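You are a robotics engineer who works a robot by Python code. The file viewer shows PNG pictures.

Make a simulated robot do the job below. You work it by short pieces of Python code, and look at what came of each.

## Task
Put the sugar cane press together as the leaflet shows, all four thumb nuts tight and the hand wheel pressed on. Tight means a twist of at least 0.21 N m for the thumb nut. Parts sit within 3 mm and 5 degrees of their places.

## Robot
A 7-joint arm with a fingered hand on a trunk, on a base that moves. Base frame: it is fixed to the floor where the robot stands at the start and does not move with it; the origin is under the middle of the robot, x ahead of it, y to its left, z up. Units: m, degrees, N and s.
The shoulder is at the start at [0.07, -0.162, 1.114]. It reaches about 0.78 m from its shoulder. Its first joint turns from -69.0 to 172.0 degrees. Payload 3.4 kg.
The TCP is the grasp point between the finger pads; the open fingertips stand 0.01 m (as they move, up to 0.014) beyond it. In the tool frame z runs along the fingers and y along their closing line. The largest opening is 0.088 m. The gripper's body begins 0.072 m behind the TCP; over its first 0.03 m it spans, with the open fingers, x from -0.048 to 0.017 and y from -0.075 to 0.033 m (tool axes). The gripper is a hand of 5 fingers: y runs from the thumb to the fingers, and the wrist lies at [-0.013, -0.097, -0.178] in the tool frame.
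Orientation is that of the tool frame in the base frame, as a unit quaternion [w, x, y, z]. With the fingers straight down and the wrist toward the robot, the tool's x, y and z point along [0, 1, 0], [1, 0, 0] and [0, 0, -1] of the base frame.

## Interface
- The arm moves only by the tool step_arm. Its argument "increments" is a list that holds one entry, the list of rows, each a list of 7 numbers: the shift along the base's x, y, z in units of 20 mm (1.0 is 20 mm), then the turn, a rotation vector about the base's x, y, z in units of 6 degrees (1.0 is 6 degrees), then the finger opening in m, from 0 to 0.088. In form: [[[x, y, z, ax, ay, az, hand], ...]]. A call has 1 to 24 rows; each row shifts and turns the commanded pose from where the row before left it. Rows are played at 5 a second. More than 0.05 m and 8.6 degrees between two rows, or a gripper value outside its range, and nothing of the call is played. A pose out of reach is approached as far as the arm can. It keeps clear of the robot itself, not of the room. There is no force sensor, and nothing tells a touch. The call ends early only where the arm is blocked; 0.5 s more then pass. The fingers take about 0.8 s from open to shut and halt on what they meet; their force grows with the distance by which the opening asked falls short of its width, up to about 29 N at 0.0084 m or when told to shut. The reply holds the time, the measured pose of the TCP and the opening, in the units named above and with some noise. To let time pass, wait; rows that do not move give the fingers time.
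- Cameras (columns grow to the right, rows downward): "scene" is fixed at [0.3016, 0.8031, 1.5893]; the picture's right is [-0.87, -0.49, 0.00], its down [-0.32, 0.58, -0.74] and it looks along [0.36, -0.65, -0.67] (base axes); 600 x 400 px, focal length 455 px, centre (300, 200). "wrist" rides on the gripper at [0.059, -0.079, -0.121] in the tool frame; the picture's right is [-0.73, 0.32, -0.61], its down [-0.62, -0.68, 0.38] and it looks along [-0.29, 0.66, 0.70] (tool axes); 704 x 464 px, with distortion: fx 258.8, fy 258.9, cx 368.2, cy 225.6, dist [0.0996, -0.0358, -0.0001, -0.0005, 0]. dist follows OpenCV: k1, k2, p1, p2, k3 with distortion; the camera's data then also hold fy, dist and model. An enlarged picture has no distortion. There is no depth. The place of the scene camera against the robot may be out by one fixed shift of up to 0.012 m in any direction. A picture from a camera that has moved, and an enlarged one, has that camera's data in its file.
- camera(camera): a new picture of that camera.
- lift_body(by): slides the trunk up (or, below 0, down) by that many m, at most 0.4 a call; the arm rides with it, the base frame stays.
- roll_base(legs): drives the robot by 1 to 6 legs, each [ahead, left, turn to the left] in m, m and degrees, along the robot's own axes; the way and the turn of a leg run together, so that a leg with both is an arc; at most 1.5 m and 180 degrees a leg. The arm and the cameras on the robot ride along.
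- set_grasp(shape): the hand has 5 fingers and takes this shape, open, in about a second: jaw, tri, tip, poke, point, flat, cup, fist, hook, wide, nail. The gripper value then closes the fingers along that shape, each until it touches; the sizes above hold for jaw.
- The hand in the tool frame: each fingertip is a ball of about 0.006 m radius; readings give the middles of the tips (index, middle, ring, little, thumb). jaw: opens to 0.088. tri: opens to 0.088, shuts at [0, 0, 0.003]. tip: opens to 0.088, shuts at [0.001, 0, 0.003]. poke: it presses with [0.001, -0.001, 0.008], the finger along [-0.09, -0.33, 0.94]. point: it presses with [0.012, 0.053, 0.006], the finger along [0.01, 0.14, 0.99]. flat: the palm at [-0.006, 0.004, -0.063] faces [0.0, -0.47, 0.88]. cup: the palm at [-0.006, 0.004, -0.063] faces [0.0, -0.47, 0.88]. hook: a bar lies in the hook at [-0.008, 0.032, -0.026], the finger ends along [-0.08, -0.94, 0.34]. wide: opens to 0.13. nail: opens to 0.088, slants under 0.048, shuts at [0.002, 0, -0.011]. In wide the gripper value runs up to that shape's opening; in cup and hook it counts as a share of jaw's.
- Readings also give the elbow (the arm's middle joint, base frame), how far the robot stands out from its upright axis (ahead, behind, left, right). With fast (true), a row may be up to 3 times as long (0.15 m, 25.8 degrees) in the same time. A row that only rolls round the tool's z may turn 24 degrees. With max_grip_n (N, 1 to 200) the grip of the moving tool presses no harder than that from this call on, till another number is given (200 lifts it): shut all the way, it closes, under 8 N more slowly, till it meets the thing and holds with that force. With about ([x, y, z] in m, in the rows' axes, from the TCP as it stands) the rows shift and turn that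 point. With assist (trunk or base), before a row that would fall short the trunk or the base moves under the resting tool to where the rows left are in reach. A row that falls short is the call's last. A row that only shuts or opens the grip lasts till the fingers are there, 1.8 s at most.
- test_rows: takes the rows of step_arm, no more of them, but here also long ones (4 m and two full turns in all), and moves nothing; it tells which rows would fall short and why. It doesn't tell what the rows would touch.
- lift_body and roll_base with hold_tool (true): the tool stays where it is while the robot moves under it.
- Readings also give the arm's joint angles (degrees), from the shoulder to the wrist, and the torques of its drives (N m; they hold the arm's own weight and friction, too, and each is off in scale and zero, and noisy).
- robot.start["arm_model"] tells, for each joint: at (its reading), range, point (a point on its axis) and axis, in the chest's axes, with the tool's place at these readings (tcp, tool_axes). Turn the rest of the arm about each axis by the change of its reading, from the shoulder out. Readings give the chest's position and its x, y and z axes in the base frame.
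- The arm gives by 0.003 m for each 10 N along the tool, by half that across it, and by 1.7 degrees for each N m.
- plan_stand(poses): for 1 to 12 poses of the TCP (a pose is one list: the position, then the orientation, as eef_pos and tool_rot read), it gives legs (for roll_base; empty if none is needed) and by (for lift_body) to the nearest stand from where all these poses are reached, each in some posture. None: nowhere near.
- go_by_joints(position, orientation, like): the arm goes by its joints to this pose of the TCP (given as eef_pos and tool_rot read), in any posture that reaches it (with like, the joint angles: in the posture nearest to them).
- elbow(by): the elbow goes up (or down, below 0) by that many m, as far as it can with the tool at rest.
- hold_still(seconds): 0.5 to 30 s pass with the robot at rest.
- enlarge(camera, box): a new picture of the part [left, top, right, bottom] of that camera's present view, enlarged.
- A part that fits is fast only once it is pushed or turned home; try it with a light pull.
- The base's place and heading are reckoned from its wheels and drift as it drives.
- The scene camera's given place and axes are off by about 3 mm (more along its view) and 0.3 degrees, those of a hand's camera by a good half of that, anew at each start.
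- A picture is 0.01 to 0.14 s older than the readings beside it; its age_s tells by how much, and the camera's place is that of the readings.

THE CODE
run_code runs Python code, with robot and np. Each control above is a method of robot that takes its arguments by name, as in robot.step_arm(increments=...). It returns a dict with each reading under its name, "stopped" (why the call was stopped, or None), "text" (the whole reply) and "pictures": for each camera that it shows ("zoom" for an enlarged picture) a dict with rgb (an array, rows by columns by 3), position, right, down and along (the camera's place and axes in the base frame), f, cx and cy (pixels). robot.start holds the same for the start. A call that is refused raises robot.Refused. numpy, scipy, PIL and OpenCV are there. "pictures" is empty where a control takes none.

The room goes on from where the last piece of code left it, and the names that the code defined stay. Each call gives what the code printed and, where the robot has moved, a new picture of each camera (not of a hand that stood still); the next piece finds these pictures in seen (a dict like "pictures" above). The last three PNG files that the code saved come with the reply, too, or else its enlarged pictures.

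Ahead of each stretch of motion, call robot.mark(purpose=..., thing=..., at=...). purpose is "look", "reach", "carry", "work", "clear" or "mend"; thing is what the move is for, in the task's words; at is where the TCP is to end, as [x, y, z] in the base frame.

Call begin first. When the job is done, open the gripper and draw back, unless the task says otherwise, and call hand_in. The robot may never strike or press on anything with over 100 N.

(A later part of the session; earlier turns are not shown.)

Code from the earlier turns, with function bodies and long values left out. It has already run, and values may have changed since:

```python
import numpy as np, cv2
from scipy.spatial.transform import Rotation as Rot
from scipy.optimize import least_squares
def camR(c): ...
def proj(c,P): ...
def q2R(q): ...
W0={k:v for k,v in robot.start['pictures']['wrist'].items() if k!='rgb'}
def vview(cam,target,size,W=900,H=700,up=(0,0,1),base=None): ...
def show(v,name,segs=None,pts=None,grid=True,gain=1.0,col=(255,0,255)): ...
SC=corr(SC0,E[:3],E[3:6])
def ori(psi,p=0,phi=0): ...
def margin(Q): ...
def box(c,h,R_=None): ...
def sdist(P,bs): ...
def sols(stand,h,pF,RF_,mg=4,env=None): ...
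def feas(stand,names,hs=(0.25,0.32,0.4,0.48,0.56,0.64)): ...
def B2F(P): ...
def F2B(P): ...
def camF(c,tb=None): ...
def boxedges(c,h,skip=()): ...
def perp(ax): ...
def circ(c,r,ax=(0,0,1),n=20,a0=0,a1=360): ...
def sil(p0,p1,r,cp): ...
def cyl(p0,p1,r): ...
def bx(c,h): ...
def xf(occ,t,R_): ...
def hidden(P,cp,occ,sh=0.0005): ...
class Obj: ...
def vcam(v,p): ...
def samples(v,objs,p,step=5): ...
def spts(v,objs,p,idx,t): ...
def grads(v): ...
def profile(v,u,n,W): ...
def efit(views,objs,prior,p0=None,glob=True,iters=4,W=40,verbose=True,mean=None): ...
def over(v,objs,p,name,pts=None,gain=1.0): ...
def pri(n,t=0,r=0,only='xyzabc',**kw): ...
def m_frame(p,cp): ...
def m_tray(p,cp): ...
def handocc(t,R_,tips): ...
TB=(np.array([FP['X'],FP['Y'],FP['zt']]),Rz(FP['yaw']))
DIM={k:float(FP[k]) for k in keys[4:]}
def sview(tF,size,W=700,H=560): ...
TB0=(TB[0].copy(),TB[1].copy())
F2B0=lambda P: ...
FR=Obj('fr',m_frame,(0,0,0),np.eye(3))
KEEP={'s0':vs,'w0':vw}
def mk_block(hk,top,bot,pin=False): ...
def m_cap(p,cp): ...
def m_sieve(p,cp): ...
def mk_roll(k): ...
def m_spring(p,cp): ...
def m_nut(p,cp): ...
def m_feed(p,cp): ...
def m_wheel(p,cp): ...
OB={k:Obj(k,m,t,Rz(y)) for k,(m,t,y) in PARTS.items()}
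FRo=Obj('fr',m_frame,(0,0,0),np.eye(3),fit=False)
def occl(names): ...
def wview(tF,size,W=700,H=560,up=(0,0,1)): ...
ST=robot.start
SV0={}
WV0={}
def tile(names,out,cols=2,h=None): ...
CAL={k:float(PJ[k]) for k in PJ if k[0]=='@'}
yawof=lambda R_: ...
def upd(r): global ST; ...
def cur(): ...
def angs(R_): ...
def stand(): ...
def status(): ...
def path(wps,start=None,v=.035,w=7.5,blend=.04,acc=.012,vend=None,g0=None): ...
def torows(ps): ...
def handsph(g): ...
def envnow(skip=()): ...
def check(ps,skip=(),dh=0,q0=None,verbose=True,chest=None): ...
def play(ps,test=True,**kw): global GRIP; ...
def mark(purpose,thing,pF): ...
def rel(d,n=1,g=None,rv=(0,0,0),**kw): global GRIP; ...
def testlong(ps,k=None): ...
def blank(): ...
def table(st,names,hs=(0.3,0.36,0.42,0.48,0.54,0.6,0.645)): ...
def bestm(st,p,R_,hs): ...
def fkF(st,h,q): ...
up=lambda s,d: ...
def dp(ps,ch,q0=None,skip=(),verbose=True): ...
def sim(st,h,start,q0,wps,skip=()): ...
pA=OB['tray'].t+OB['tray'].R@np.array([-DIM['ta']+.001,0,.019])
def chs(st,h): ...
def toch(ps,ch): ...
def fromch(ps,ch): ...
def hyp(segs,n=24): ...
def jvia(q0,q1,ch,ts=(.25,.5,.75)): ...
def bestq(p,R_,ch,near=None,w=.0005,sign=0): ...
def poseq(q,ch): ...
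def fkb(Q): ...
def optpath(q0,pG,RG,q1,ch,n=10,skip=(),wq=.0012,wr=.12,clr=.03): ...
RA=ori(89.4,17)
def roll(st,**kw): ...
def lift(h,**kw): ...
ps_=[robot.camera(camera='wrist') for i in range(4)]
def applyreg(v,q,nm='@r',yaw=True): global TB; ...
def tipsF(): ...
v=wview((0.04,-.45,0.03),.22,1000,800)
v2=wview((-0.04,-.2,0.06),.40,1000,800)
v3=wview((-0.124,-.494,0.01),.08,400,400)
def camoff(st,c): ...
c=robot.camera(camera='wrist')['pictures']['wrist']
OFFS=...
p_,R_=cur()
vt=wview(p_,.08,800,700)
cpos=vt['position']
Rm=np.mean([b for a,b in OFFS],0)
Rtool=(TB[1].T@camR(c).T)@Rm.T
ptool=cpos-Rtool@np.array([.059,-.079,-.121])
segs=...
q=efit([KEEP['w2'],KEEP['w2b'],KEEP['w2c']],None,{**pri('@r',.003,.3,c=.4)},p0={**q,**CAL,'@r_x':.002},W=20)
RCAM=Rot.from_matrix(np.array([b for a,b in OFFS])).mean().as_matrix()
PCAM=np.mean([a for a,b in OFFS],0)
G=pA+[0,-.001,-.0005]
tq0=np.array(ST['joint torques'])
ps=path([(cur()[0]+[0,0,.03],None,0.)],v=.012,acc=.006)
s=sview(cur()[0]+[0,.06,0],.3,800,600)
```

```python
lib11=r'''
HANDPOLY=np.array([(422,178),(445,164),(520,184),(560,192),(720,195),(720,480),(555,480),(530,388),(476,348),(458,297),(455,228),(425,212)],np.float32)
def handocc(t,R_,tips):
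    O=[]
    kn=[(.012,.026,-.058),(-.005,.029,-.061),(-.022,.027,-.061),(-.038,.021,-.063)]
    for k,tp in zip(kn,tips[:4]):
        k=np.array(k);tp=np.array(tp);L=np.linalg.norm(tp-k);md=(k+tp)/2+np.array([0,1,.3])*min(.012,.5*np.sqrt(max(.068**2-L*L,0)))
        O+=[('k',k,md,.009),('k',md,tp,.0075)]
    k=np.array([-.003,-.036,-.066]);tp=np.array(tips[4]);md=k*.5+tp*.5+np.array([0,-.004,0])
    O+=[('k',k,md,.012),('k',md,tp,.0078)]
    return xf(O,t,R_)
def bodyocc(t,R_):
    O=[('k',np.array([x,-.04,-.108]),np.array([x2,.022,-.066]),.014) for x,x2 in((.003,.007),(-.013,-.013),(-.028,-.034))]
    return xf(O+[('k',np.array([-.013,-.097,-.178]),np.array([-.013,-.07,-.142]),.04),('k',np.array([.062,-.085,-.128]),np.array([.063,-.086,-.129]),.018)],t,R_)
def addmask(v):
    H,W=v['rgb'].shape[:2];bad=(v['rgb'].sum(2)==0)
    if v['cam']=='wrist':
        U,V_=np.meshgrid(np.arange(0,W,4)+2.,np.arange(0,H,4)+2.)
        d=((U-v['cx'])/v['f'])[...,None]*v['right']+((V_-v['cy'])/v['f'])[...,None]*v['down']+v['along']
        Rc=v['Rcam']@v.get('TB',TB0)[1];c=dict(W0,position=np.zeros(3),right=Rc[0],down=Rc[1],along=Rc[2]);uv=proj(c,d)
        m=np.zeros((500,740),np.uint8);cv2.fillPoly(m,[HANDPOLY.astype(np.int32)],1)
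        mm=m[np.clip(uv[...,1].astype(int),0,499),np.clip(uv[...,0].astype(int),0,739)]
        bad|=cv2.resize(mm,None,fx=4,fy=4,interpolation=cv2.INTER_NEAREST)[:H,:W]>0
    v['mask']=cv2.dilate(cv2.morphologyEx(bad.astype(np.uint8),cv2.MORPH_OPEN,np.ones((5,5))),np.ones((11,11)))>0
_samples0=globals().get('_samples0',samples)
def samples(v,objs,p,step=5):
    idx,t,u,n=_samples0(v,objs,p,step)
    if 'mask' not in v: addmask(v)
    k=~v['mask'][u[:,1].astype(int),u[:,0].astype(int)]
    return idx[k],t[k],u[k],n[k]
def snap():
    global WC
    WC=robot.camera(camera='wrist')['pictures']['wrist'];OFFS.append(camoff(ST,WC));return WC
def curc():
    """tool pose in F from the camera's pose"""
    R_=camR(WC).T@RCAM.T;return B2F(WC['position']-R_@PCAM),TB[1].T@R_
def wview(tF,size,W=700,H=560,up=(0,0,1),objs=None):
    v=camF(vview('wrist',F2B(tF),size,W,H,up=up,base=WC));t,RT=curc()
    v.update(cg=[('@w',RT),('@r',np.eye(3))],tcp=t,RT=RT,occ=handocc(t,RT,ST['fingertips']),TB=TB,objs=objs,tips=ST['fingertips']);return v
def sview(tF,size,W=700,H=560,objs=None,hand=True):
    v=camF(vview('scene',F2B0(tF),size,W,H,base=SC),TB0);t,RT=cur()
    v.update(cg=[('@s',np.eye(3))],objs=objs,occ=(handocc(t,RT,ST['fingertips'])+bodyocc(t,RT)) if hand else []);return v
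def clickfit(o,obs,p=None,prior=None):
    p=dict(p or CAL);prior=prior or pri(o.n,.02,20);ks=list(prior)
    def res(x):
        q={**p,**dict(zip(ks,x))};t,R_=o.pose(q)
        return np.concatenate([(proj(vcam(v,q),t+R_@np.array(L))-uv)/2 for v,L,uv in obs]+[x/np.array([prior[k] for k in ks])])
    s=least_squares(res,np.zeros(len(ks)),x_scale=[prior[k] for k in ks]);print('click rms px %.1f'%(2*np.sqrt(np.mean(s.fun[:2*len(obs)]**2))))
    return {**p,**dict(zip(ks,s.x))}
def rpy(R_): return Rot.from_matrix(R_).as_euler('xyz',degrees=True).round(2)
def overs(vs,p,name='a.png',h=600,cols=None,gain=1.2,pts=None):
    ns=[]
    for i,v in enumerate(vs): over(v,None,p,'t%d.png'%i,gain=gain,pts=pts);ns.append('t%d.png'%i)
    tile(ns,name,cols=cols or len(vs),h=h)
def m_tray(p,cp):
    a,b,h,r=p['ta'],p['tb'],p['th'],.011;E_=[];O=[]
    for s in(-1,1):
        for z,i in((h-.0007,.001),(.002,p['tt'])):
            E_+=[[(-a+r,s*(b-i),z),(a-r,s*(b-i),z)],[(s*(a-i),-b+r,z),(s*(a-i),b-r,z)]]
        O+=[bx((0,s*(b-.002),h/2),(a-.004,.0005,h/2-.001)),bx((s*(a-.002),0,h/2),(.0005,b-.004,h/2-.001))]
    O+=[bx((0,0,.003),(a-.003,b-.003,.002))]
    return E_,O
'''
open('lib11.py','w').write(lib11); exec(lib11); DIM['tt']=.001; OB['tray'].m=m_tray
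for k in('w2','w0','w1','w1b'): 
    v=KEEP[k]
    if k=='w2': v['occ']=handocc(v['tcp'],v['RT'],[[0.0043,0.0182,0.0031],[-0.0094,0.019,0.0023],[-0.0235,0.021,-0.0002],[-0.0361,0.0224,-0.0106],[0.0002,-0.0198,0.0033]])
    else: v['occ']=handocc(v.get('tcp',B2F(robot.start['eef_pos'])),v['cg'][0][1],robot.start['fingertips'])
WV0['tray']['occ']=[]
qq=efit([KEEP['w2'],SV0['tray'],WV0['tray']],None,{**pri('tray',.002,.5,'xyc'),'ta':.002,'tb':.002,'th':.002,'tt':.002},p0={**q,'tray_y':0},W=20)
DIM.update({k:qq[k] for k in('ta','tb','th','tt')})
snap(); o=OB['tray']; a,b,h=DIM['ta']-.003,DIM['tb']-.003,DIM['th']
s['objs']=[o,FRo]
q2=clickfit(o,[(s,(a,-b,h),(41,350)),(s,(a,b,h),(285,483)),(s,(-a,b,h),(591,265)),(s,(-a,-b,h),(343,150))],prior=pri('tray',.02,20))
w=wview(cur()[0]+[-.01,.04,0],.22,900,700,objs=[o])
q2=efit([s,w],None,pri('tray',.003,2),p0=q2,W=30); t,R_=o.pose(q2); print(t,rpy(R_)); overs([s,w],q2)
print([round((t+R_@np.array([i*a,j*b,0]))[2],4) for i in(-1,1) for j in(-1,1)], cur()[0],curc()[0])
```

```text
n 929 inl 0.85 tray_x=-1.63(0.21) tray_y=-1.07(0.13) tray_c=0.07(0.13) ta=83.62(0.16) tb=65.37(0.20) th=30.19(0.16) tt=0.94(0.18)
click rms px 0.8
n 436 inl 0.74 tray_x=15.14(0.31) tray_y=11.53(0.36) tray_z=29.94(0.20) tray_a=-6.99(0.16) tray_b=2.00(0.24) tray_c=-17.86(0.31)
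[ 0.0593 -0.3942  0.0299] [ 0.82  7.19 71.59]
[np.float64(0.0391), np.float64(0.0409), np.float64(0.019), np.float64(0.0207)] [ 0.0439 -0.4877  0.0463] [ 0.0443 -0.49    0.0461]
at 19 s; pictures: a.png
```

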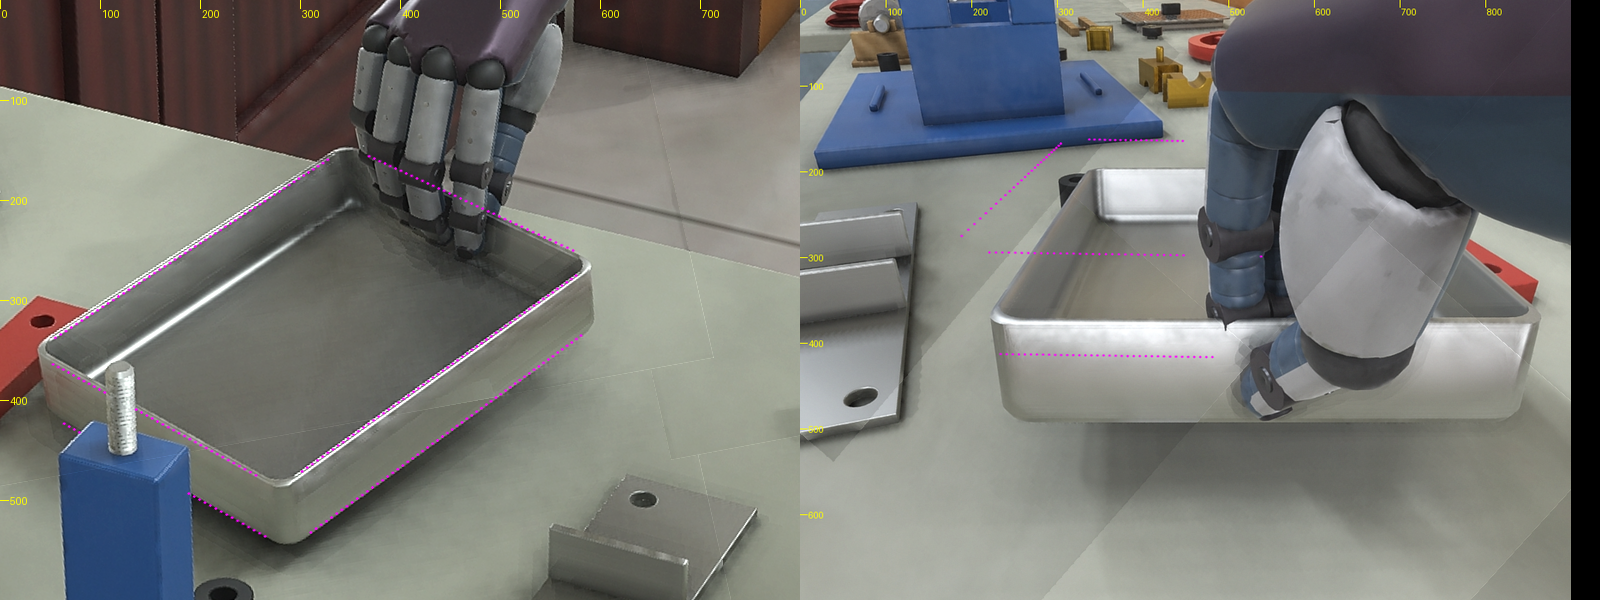

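```python
q2=clickfit(o,[(s,(a,-b,h),(41,350)),(s,(a,b,h),(285,483)),(s,(-a,b,h),(591,265)),(s,(-a,-b,h),(343,150)),(w,(-a,b,h),(228,368)),(w,(-a,-b,h),(858,370)),(w,(a,b,h),(343,199))],prior=pri('tray',.02,20))
q2=efit([s,w],None,{**pri('tray',.002,1),**pri('@r',.0007,.1)},p0=q2,W=20); t,R_=o.pose(q2); print(t,rpy(R_)); overs([s,w],q2,h=450)
print([round(float((t+R_@np.array([i*a,j*b,0]))[2]),4) for i in(-1,1) for j in(-1,1)], cur()[0],curc()[0])
pc,Rc=curc(); HOLD=(Rc.T@(t-pc),Rc.T@R_); print(HOLD[0])
```

```text
click rms px 3.0
n 432 inl 0.90 tray_x=22.23(0.39) tray_y=-4.02(0.68) tray_z=19.66(0.44) tray_a=-6.99(0.16) tray_b=0.54(0.20) tray_c=-17.58(0.23) @r_x=-0.04(0.47) @r_y=0.19(0.63) @r_z=-0.30(0.61) @r_a=-0.04(0.09) @r_b=0.01(0.10) @r_c=0.02(0.09)
[ 0.0664 -0.4098  0.0197] [-0.61  6.96 71.79]
[0.0301, 0.0288, 0.0106, 0.0092] [ 0.0439 -0.4877  0.0463] [ 0.0443 -0.49    0.0461]
[-0.0213  0.0696  0.0483]
at 19 s; pictures: a.png
```

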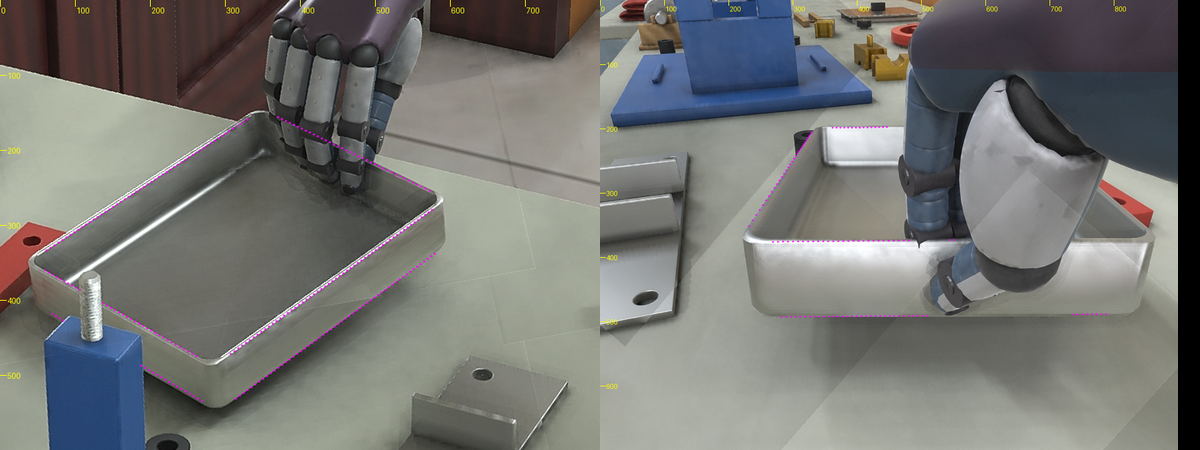

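```python
def handfor(tP,RP):
    Rh=RP@HOLD[1].T; return np.array(tP)-Rh@HOLD[0],Rh
pP,RP=handfor((0,0,DIM['t']),np.eye(3)); print(pP,angs(RP))
qn=np.array(ST['joint angles']); c0,A0=stand()
for T2 in [(-0.50,0.12,8),(-0.52,0.15,8),(-0.50,0.20,10)]:
    print(T2)
    chA=(np.array([c0[0],c0[1],.64]),A0); chB=chs(T2,.64)
    U=fromch(toch([(pP+[0,0,.26],RP,0)],chB),chA)[0]; print(U[0])
    s0=(cur()[0]+[0,0,.64-c0[2]],cur()[1])
    Pa=path([(U[0],U[1],0.)],start=s0); Qa=dp(Pa,chA,qn,['tray'])
    Pb=path([(pP,RP,0.)],start=(pP+[0,0,.26],RP)); Qb=dp(Pb,chB,None if Qa is None else Qa[-1],['tray']); check(Pb,['tray'],chest=chB,q0=Qb[0])
    hyp([(Pa,chA),(Pb,chB)])
blank()
```

```text
[-0.0858 -0.0042  0.0291] [17.99 23.49 -1.38]
(-0.5, 0.12, 8)
[-0.0138 -0.524   0.2883]
dp cost 4644 margin 12 (row 11) maxstep 20 clear 0.309 q0 [  70.   43. -124.   70.   -1.   41.   54.] q [  45.   68. -100.  132.  -29.  -60.  100.] elbow [-0.22 -0.8   0.54]
dp cost 1308 margin 12 (row 0) maxstep 10 clear 0.093 q0 [  45.   68. -100.  132.  -29.  -60.  100.] q [ 22.  35. -97.  63. -67. -47. 143.] elbow [-0.29 -0.17  0.39]
rows 10 margin 12 bad [] {'fing': (0.0059, 'plate', 10), 'arm': (0.4285, 'nut10', 7), 'palm': (0.018, 'arm-1', 10), 'wrist': (0.2381, 'feed2', 10)} q [ 22.  35. -97.  63. -67. -47. 143.]
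[0, 1, 2, 3, 4, 5, 6, 7, 8, 9, 10, 11, 12, 13, 14, 15, 16, 17, 18, 19, 20, 21] every row is in reach
(-0.52, 0.15, 8)
[ 0.0044 -0.5551  0.2883]
dp cost 3131 margin 16 (row 11) maxstep 13 clear 0.309 q0 [  70.   43. -124.   70.   -1.   41.   54.] q [ 38.  73. -88. 128. -27. -50.  99.] elbow [-0.24 -0.81  0.55]
dp cost 1352 margin 16 (row 0) maxstep 10 clear 0.093 q0 [ 38.  73. -88. 128. -27. -50.  99.] q [ 21.  36. -92.  58. -75. -41. 150.] elbow [-0.31 -0.14  0.39]
rows 10 margin 16 bad [] {'fing': (0.0059, 'plate', 10), 'wrist': (0.2381, 'feed2', 10), 'palm': (0.018, 'arm-1', 10)} q [ 22.  36. -93.  58. -74. -42. 150.]
[0, 1, 2, 3, 4, 5, 6, 7, 8, 9, 10, 11, 12, 13, 14, 15, 16, 17, 18, 19, 20, 21] every row is in reach
(-0.5, 0.2, 10)
[-0.0266 -0.6177  0.2882]
dp cost 3938 margin 16 (row 12) maxstep 15 clear 0.309 q0 [  70.   43. -124.   70.   -1.   41.   54.] q [  6.  83. -61. 128. -39. -43. 109.] elbow [-0.29 -0.83  0.58]
dp cost 1589 margin 13 (row 10) maxstep 10 clear 0.093 q0 [  6.  83. -61. 128. -39. -43. 109.] q [ 17.  42. -91.  58. -82. -44. 159.] elbow [-0.3  -0.12  0.4 ]
rows 10 margin 13 bad [] {'fing': (0.0059, 'plate', 10), 'wrist': (0.2381, 'feed2', 10), 'palm': (0.018, 'arm-1', 10)} q [ 18.  42. -92.  58. -81. -45. 159.]
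[0, 1, 2, 3, 4, 5, 6, 7, 8, 9, 10, 11, 12, 13, 14, 15, 16, 17, 18, 19, 20, 21, 22] every row is in reach
at 19 s; pictures: scene, wrist, z.png
```

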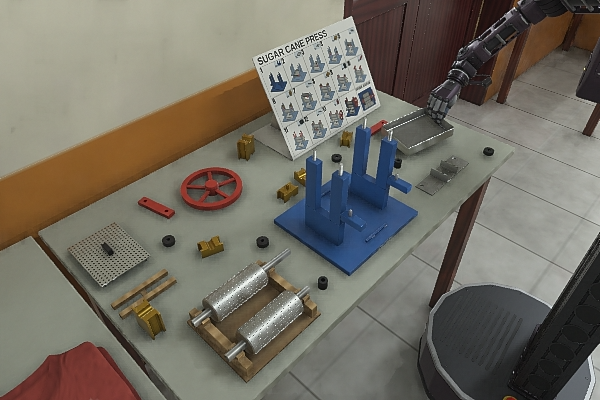

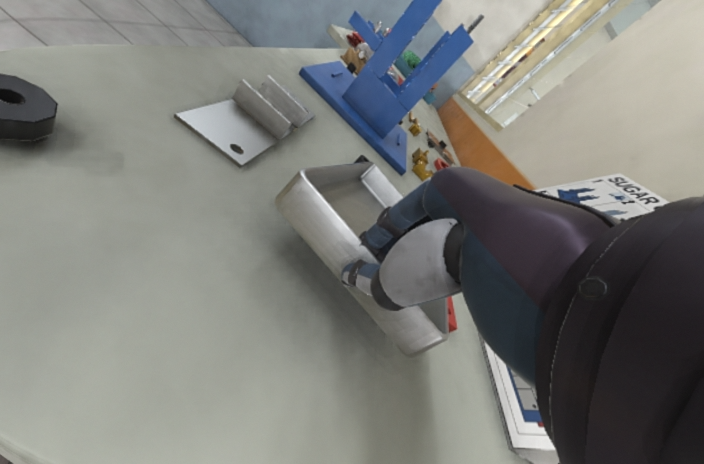

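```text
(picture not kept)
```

```python
T2=(-0.54,0.13,6)
mark('carry','tray',pP)
lift(.62); c0,A0=stand(); chB=chs(T2,c0[2])
U=fromch(toch([(pP+[0,0,.26],RP,0)],chB),(c0,A0))[0]
Pa=path([(U[0],U[1],0.)],v=.03,w=5.5,acc=.008); check(Pa,['tray'])
if play(Pa):
    status(); snap(); t,R_=curc(); o.t,o.R=t+R_@HOLD[0],R_@HOLD[1]
    w=wview(o.t+[-.04,.02,.01],.22,800,600,objs=[o]); q2=efit([w],None,pri('tray',.002,2),p0=CAL,W=25); overs([w],q2,h=450); print(rpy(o.pose(q2)[1]),o.pose(q2)[0],ST['fingertips'])
```

```text
rows 15 margin 15 bad [7] {'fing': (0.1734, 'table', 0), 'wrist': (0.408, 'wallback', 0), 'palm': (0.4197, 'wallback', 2)} q [ -2.  52. -27. 129.   0. -48.  49.]
t 25.6 tcp [ 0.0297 -0.5219  0.2894] ang [16.75 23.32 -1.2 ] open 0.0 q [12.4, 62.3, -48.7, 129.0, -8.1, -48.9, 69.1] elbow [-0.262 -0.789  0.463] chest [-0.42  -0.378  0.616] 4.7 stopped None
n 121 inl 0.95 tray_x=-0.00(1.17) tray_y=-2.90(0.47) tray_z=-0.40(0.58) tray_a=-0.72(0.44) tray_b=-0.03(0.20) tray_c=-0.17(0.46)
[-0.73  0.2  -1.34] [ 0.1147 -0.5228  0.2719] [[0.005, 0.007, 0.003], [-0.0097, 0.0028, 0.0034], [-0.0218, 0.0003, -0.0002], [-0.0349, 0.0011, -0.0114], [0.0013, -0.0036, 0.0013]]
at 26 s; pictures: scene, wrist, a.png
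```

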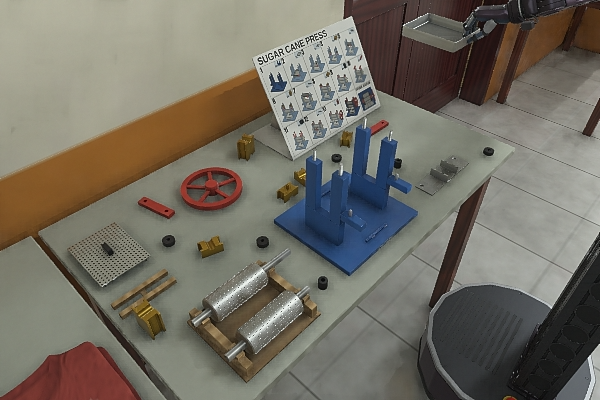

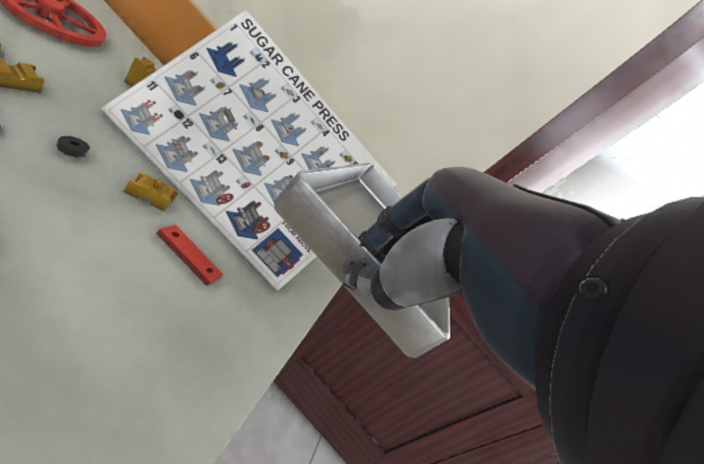

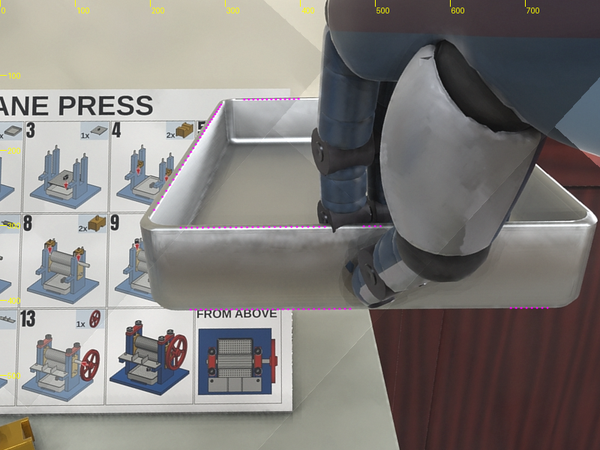

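```python
lf=wview((.285,-.41,.045),.19,1100,650); show(lf,'b.png',grid=False)
roll(T2); status(); snap()
t,R_=curc(); o.t,o.R=t+R_@HOLD[0],R_@HOLD[1]
w=wview((0,0,.12),.42,1000,900,objs=[FR]+occl(['tray']))
q=efit([w],None,pri('@r',.006,.25,z=.002,c=.6),p0=CAL,W=45); applyreg(w,q)
t,R_=curc(); o.t,o.R=t+R_@HOLD[0],R_@HOLD[1]
w2=wview(o.t+[-.04,.02,.01],.22,800,600,objs=[o]); s=sview(o.t+[0,0,0],.3,800,600,objs=[o])
q2=efit([w2,s],None,{**pri('tray',.003,1.5),**pri('@r',.001,.1)},p0=CAL,W=25); print(rpy(o.pose(q2)[1]),o.pose(q2)[0])
over(w,None,q,'t0.png');over(s,None,q2,'t1.png');tile(['t0.png','t1.png'],'a.png',h=550); KEEP['w3']=w
```

```text
t 29.0 tcp [-0.087  -0.0217  0.2898] ang [17.3  23.15 -1.48] open 0.0 q [12.5, 62.0, -48.7, 129.1, -8.1, -49.6, 69.0] elbow [-0.375 -0.293  0.463] chest [-0.54   0.117  0.617] 5.6 stopped None
n 1209 inl 0.86 @r_x=-1.11(0.34) @r_y=0.55(0.42) @r_z=-0.96(0.28) @r_a=-0.05(0.05) @r_b=-0.12(0.07) @r_c=-0.36(0.07)
reg: tcp moved [-1.1 -0.3 -0.7] tilt -0.05 -0.12 yaw -0.36
n 410 inl 0.82 tray_x=-0.69(0.59) tray_y=-1.13(0.77) tray_z=0.46(0.57) tray_a=-1.11(0.21) tray_b=0.13(0.15) tray_c=-0.12(0.27) @r_x=0.38(0.73) @r_y=-0.13(0.83) @r_z=0.50(0.63) @r_a=0.00(0.10) @r_b=-0.02(0.09) @r_c=-0.01(0.10)
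[-1.27  0.36 -1.17] [-0.0039 -0.0214  0.2718]
at 29 s; pictures: scene, wrist, b.png, a.png
```

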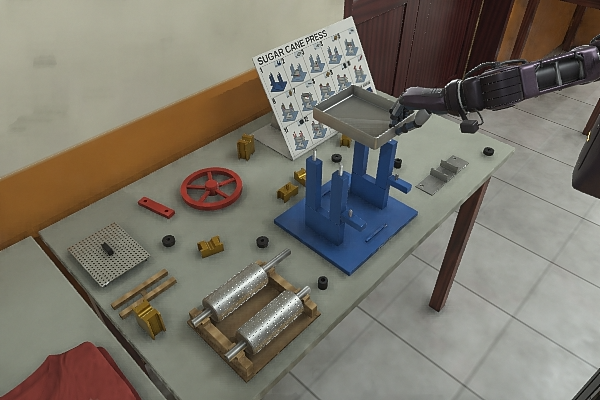

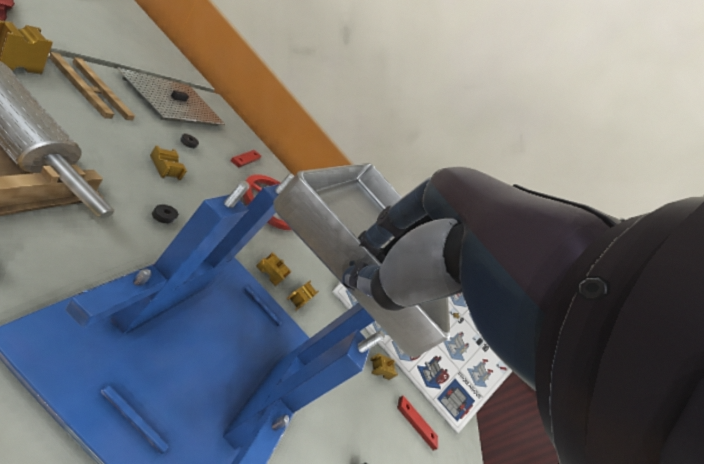

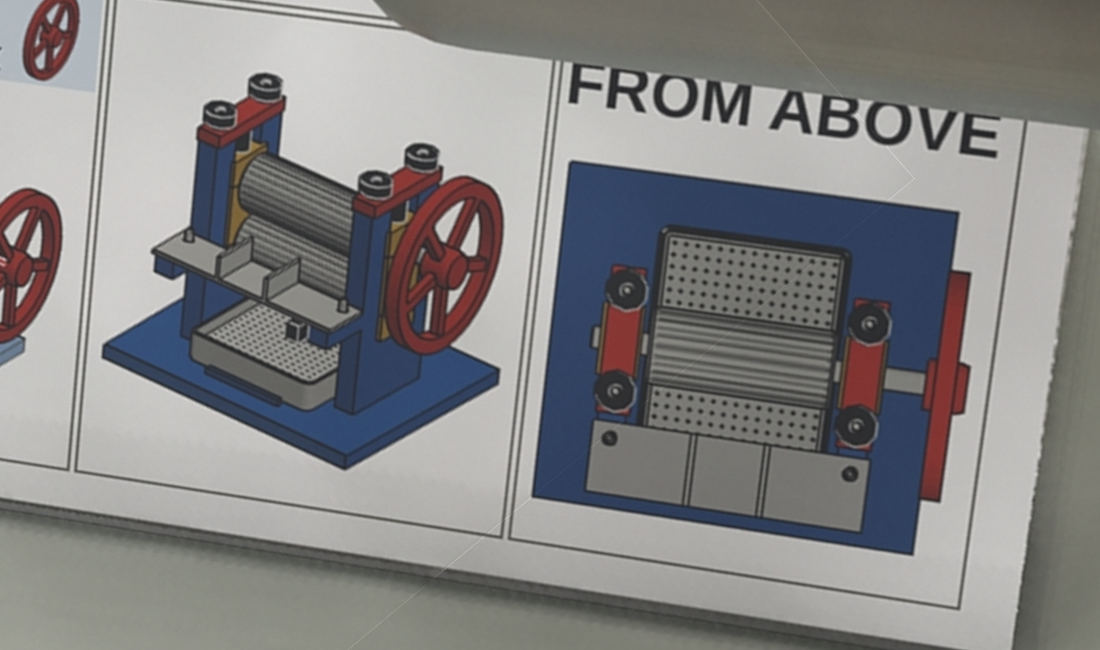

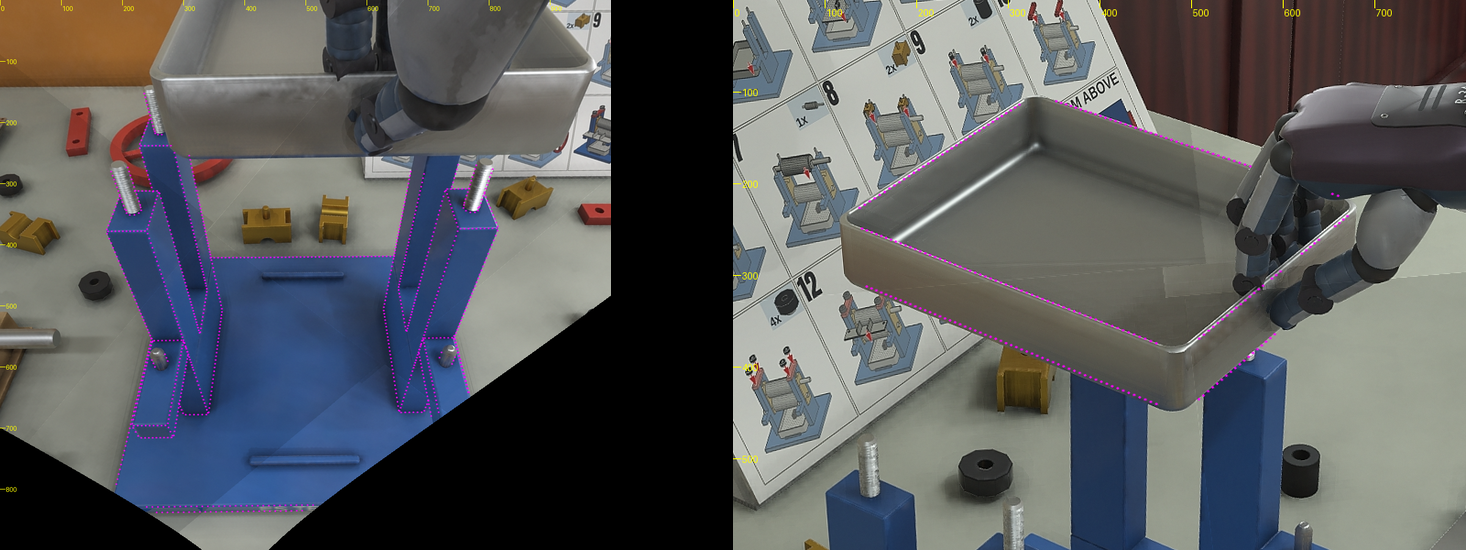

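```python
def sethold(o,q):
    global HOLD
    t,R_=o.pose(q); pc,Rc=curc(); HOLD=(Rc.T@(t-pc),Rc.T@R_)
def held(o):
    t,R_=curc(); o.t,o.R=t+R_@HOLD[0],R_@HOLD[1]
def gopath(wps,skip=(),chk=True,**kw):
    mk={k:kw.pop(k) for k in('max_grip_n','assist') if k in kw}
    ps=path(wps,start=curc(),**kw)
    if chk: check(ps,skip)
    ok=play(ps,**mk); snap(); return ok
sethold(o,q2)
pP,RP=handfor((0,0,DIM['t']),np.eye(3))
gopath([(pP+[0,0,.225],RP,0.),(pP+[0,0,.012],RP,0.)],['tray'],v=.028,acc=.007,blend=.012); status(); held(o); print(o.t,rpy(o.R))
w=wview((-.03,0,.05),.32,1000,800,objs=[FR,o]); s=sview((0,0,.06),.32,1000,800,objs=[FR,o])
q2=efit([w,s],None,{**pri('tray',.002,1.),**pri('@r',.002,.15)},p0=CAL,W=25); print(rpy(o.pose(q2)[1]),o.pose(q2)[0]); overs([w,s],q2); KEEP['w4']=w
```

```text
rows 13 margin 15 bad [] {'fing': (0.0171, 'plate', 13), 'arm': (0.44, 'nut10', 8), 'palm': (0.017, 'arm-1', 13), 'wrist': (0.2406, 'feed2', 13)} q [  2.  27. -38.  68. -86. -12. 119.]
t 32.7 tcp [-0.0829 -0.0031  0.0407] ang [17.8  24.17 -0.36] open 0.0 q [-4.0, 16.2, -16.8, 68.7, -69.9, 1.5, 85.0] elbow [-0.441 -0.114  0.317] chest [-0.541  0.119  0.615] 5.3 stopped None
[0.0013 0.0002 0.0261] [-0.01 -0.18  0.06]
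n 2503 inl 0.89 tray_x=0.37(0.30) tray_y=-1.41(0.29) tray_z=1.11(0.28) tray_a=-0.76(0.27) tray_b=-0.13(0.16) tray_c=-0.29(0.25) @r_x=-0.08(0.21) @r_y=-0.55(0.32) @r_z=1.12(0.25) @r_a=-0.08(0.06) @r_b=-0.08(0.09) @r_c=-0.14(0.08)
[-0.77 -0.31 -0.22] [ 0.0017 -0.0012  0.0272]
at 33 s; pictures: scene, wrist, a.png
```

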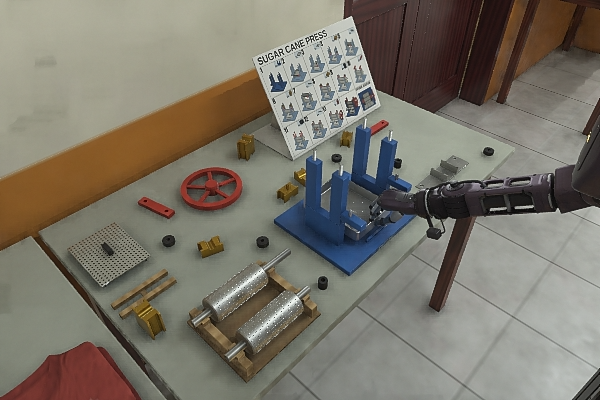

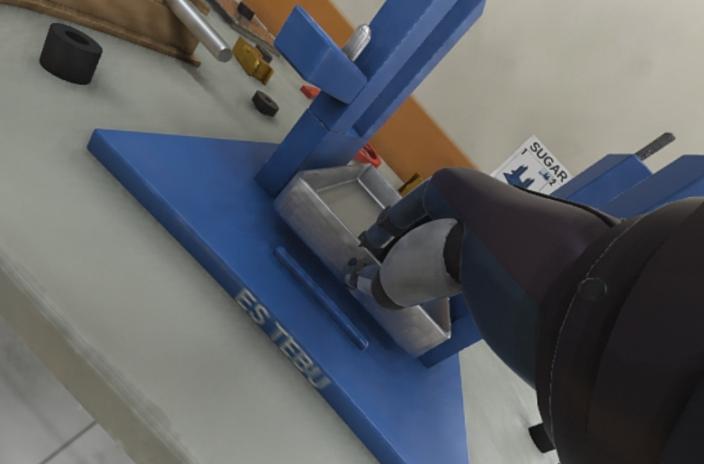

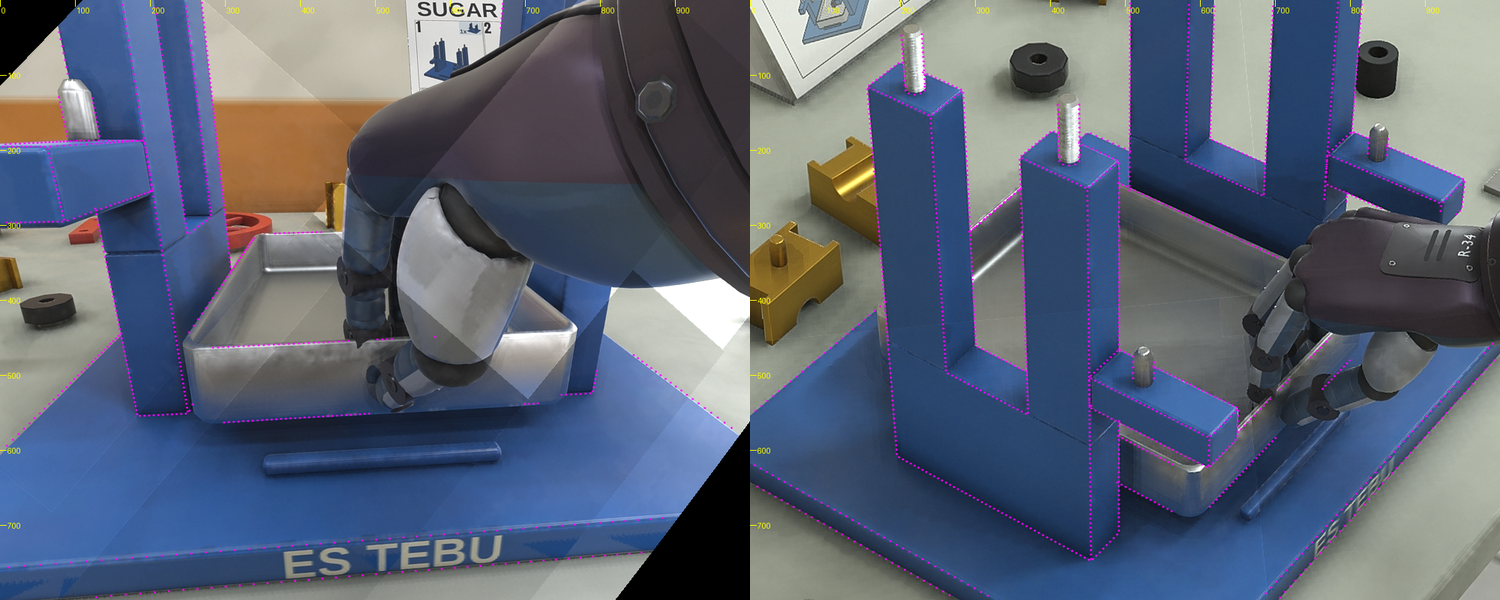

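```python
applyreg(w,q2); sethold(o,q2)
pP,RP=handfor((0,0,DIM['t']),np.eye(3))
gopath([(pP+[0,0,.006],RP,0.),(pP,RP,0.)],chk=False,v=.006,acc=.004); held(o); print(o.t,rpy(o.R))
mark('clear','tray',pP+[0,0,.04])
rel([0,0,0],1,g=.016); snap(); status()
w=wview((-.03,0,.05),.32,1000,800,objs=[FR,o]); s=sview((0,0,.06),.32,1000,800,objs=[FR,o])
q2=efit([w,s],None,{**pri('tray',.002,1.),**pri('@r',.002,.15)},p0=CAL,W=25); print(rpy(o.pose(q2)[1]),o.pose(q2)[0]); overs([w,s],q2,h=450); print(ST['fingertips'])
```

```text
reg: tcp moved [-0.  -1.   1.3] tilt -0.08 -0.08 yaw -0.14
[-0.0014 -0.0002  0.0145] [ 0.02  0.03 -0.09]
t 35.3 tcp [-0.0842 -0.0025  0.0324] ang [17.18 24.53  0.73] open 0.019 q [-3.7, 9.4, -5.8, 63.4, -70.0, 10.3, 75.3] elbow [-0.444 -0.079  0.311] chest [-0.542  0.118  0.617] 5.2 stopped None
n 2570 inl 0.88 tray_x=2.57(0.32) tray_y=-0.81(0.30) tray_z=0.25(0.30) tray_a=-1.27(0.28) tray_b=-0.60(0.18) tray_c=0.25(0.27) @r_x=-1.17(0.19) @r_y=-0.05(0.31) @r_z=-0.71(0.25) @r_a=-0.03(0.06) @r_b=-0.09(0.10) @r_c=-0.08(0.08)
[-1.26 -0.56  0.17] [ 0.0011 -0.001   0.0147]
[[0.0044, 0.0134, 0.0027], [-0.0093, 0.0143, 0.0026], [-0.0239, 0.0145, 0.0002], [-0.0343, 0.0163, -0.0104], [-0.0005, -0.0105, 0.0018]]
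at 35 s; pictures: scene, wrist, a.png
```

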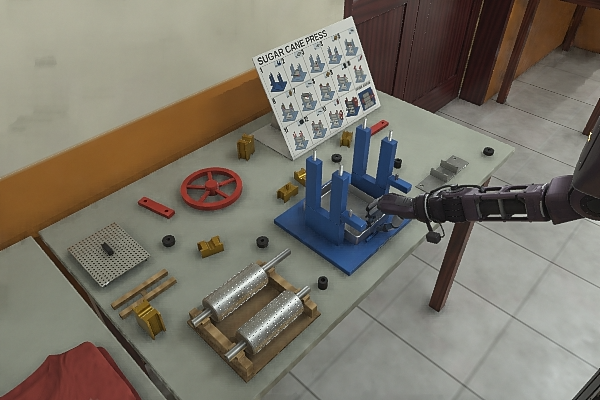

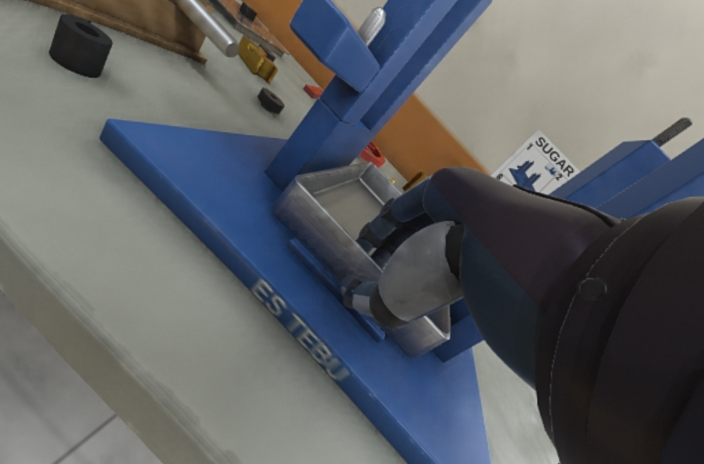

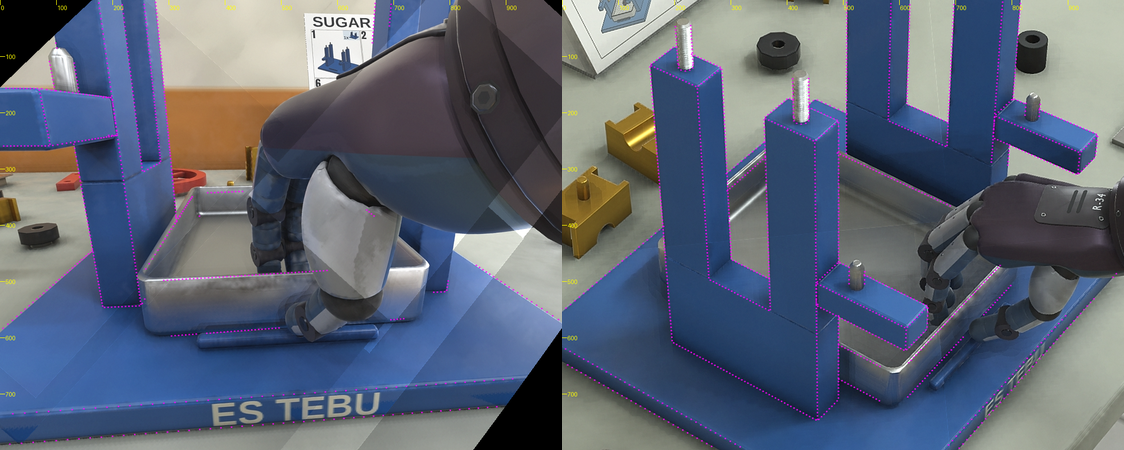

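```python
applyreg(w,q2); o.t,o.R=np.array([0.001,-0.001,DIM['t']]),np.eye(3)
sv=OB['sieve']; RS=ori(yawof(sv.R),5); pS=sv.t+[0,0,DIM['sh']+.0135]; qn=np.array(ST['joint angles']); c0=stand()
p0,R0=curc()
Pa=path([(p0+[-.003,0,.05],R0,.02),(p0+[0,0.0,.17],ori(8,20),.03),((-.06,0.0,.29),ori(-12,12),.045)],start=(p0,R0)); Qa=dp(Pa,c0,qn); check(Pa,['tray'])
for L1 in [(-0.425,0.39,30),(-0.42,0.37,22)]:
    print(L1)
    ch=chs(L1,c0[0][2]); s0=fromch(toch(Pa[-1:],c0),ch)[0][:2]; print(s0[0],angs(s0[1]))
    hl=.36; d=c0[0][2]-hl
    Pb=path([(pS+[0,0,.05+d],RS,None)],start=s0); Qb=dp(Pb,ch,Qa[-1])
    ch2=chs(L1,hl); Pc=path([(pS,RS,None)],start=(pS+[0,0,.05],RS)); Qc=dp(Pc,ch2,Qb[-1],['sieve'])
    ch3=chs(L1,.63); Pd=path([((0,0,.29),RS,None),((0,0,.044),RS,None)],start=(pS+[0,0,.27],RS)); Qd=dp(Pd,ch3,Qc[-1],['sieve']); check(Pd,['sieve','tray'],chest=ch3,q0=Qd[0])
    hyp([(Pa,c0),(Pb,ch),(Pc,ch2),(Pd,ch3)])
blank()
```

```text
reg: tcp moved [-1.1 -0.3 -0.5] tilt -0.03 -0.09 yaw -0.08
dp cost 3958 margin -1 (row 10) maxstep 13 clear 0.093 q0 [ -3.  10.  -8.  63. -67.   9.  74.] q [  4.   4.  -8. 124. -16. -82.  23.] elbow [-0.41 -0.05  0.31]
rows 10 margin -1 bad [] {'fing': (0.0052, 'plate', 0), 'palm': (0.017, 'arm-1', 0), 'wrist': (0.2368, 'feed2', 0), 'arm': (0.4511, 'nut10', 8)} q [  4.   2.  -7. 124. -16. -81.  21.]
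(-0.425, 0.39, 30)
[0.063  0.4855 0.29  ] [12.94 11.99 -0.05]
dp cost 3485 margin 0 (row 0) maxstep 11 clear 0.218 q0 [  3.   0.  -6. 124. -17. -81.  19.] q [ 53.  -4.  32.  62. -31. -65.   3.] elbow [-0.06  0.42  0.45]
dp cost 173 margin 16 (row 0) maxstep 3 clear 0.062 q0 [ 53.  -4.  32.  62. -31. -65.   3.] q [ 51.  -3.  33.  55. -31. -57.   6.] elbow [-0.06  0.41  0.18]
dp cost 5697 margin 3 (row 6) maxstep 10 clear 0.045 q0 [ 50.  -2.  29.  55. -29. -58.   8.] q [-15.  21.  60.  50.  72. -39. -73.] elbow [-0.27  0.14  0.35]
rows 26 margin -1 bad [21] {'fing': (0.0218, 'plate', 26), 'arm': (0.2391, 'stud-11', 8), 'wrist': (0.0228, 'pin1', 26), 'palm': (0.0268, 'post1-1', 26)} q [  1.  17.  92.  50.  45. -54. -86.]
[0, 2, 3, 5, 6, 7, 10, 12, 14, 17, 19, 23, 25, 28, 30, 32, 34, 36, 39, 40, 41, 42, 44, 46, 49] every row is in reach
(-0.42, 0.37, 22)
[0.0765 0.3966 0.29  ] [ 4.94 11.99 -0.05]
dp cost 3517 margin 0 (row 0) maxstep 13 clear 0.222 q0 [  3.   0.  -6. 124. -17. -81.  19.] q [ 56.  -7.  15.  49. -28. -63.  16.] elbow [-0.05  0.37  0.47]
dp cost 227 margin 16 (row 0) maxstep 4 clear 0.085 q0 [ 56.  -7.  15.  49. -28. -63.  16.] q [ 55.  -3.   8.  40. -24. -55.  23.] elbow [-0.05  0.36  0.2 ]
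dp cost 5742 margin 3 (row 7) maxstep 11 clear 0.045 q0 [ 55.  -3.   8.  40. -24. -55.  23.] q [-16.  22.  38.  59.  70. -31. -57.] elbow [-0.3   0.1   0.35]
rows 26 margin -1 bad [] {'arm': (0.1522, 'stud-11', 11), 'fing': (0.0218, 'plate', 26), 'wrist': (0.0228, 'pin1', 26), 'palm': (0.0268, 'post1-1', 26)} q [-18.  25.  32.  59.  74. -26. -55.]
[0, 2, 3, 5, 6, 7, 10, 12, 14, 17, 19, 23, 25, 27, 29, 32, 34, 36, 39, 40, 41, 42, 44, 46, 49] every row is in reach
at 35 s; pictures: scene, wrist, z.png
```

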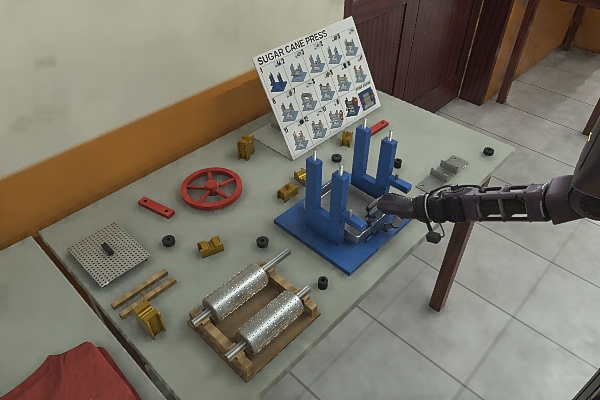

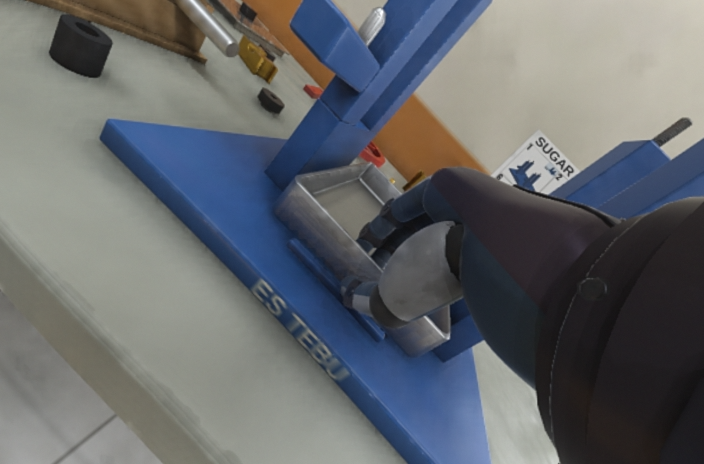

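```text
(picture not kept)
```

```python
mark('clear','tray',(-.03,0,.28))
gopath([(p0+[-.003,0,.05],R0,.02),(p0+[0.01,0.0,.15],ori(10,22),.035),((-.03,0.0,.28),ori(-5,18),.05)],['tray'],v=.036); status()
w=wview((0,0,.05),.32,1000,900,objs=[FR,o]); s=sview((0,0,.06),.32,1000,800,objs=[FR,o])
q2=efit([w,s],None,{**pri('tray',.002,1.),**pri('@r',.002,.15)},p0=CAL,W=25); print(rpy(o.pose(q2)[1]),o.pose(q2)[0]); overs([w,s],q2,h=550); KEEP['w5']=w
```

```text
rows 11 margin 7 bad [] {'fing': (0.0052, 'plate', 0), 'palm': (0.017, 'arm-1', 0), 'wrist': (0.2368, 'feed2', 0), 'arm': (0.3972, 'feed1', 11)} q [ 19.  38. -41. 118.  -6. -74.  62.]
t 38.2 tcp [-0.0301 -0.0028  0.277 ] ang [-4.7  17.37  0.19] open 0.0492 q [22.1, 41.7, -46.8, 118.1, -4.2, -74.2, 66.4] elbow [-0.332 -0.213  0.399] chest [-0.54   0.118  0.618] 5.1 stopped None
n 3599 inl 0.90 tray_x=1.27(0.26) tray_y=-0.48(0.21) tray_z=3.49(0.36) tray_a=-0.69(0.26) tray_b=-1.03(0.21) tray_c=0.11(0.18) @r_x=-1.53(0.20) @r_y=0.81(0.17) @r_z=-2.88(0.15) @r_a=0.01(0.03) @r_b=-0.08(0.05) @r_c=0.05(0.04)
[-0.7  -1.03  0.12] [ 0.0023 -0.0015  0.0165]
at 38 s; pictures: scene, wrist, a.png
```

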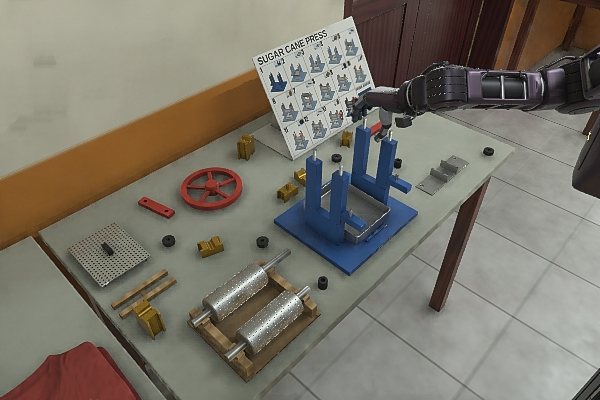

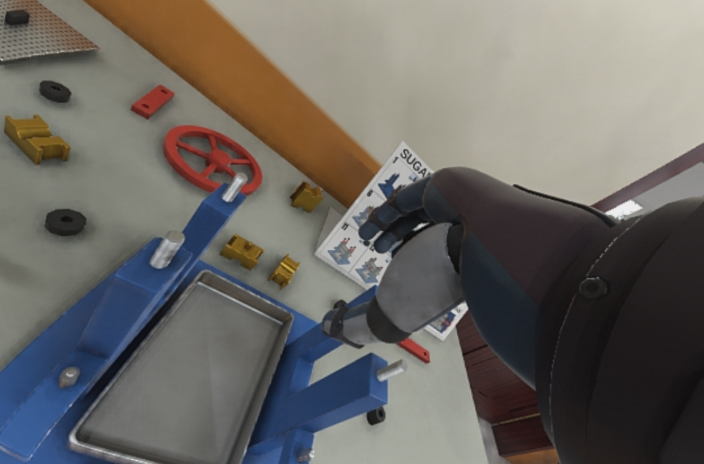

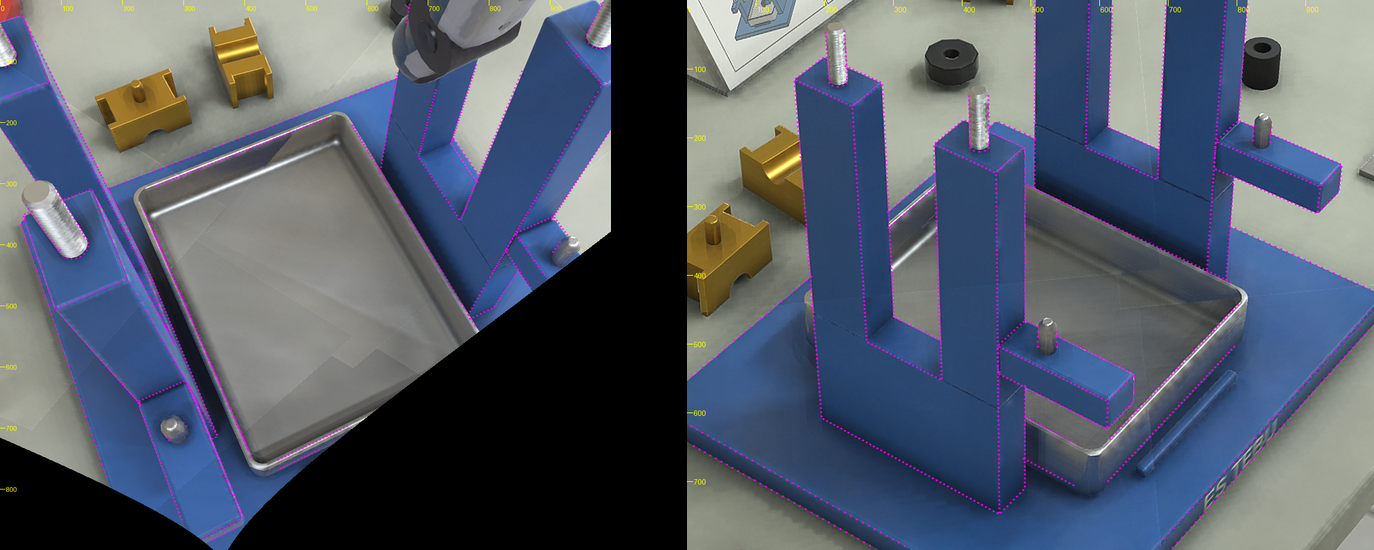

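```python
a,b,h=DIM['ta'],DIM['tb'],DIM['th']
def rrect(a,b,r,z,t=np.zeros(3),R_=np.eye(3)):
    P=[]
    for k,(i,j) in enumerate([(1,1),(-1,1),(-1,-1),(1,-1)]):
        for an in np.radians(np.linspace(0,90,5)+90*k): P.append(t+R_@np.array([i*(a-r)+r*np.cos(an),j*(b-r)+r*np.sin(an),z]))
    return [P+P[:1]]
w1=wview((.08,0,.03),.17,900,450); w2=wview((-.07,.02,.04),.14,900,450); s1=sview((-.075,0,.03),.16,900,450); s2=sview((.075,0.03,.03),.16,900,450)
ns=[]
for i,v in enumerate([w1,w2,s1,s2]):
    c=vcam(v,q2)|{'rgb':v['rgb']}; show(c,'t%d.png'%i,segs=rrect(a,b,.009,DIM['t']+h),gain=1.3); ns.append('t%d.png'%i)
tile(ns,'a.png')
```

```text
at 38 s; pictures: a.png
```

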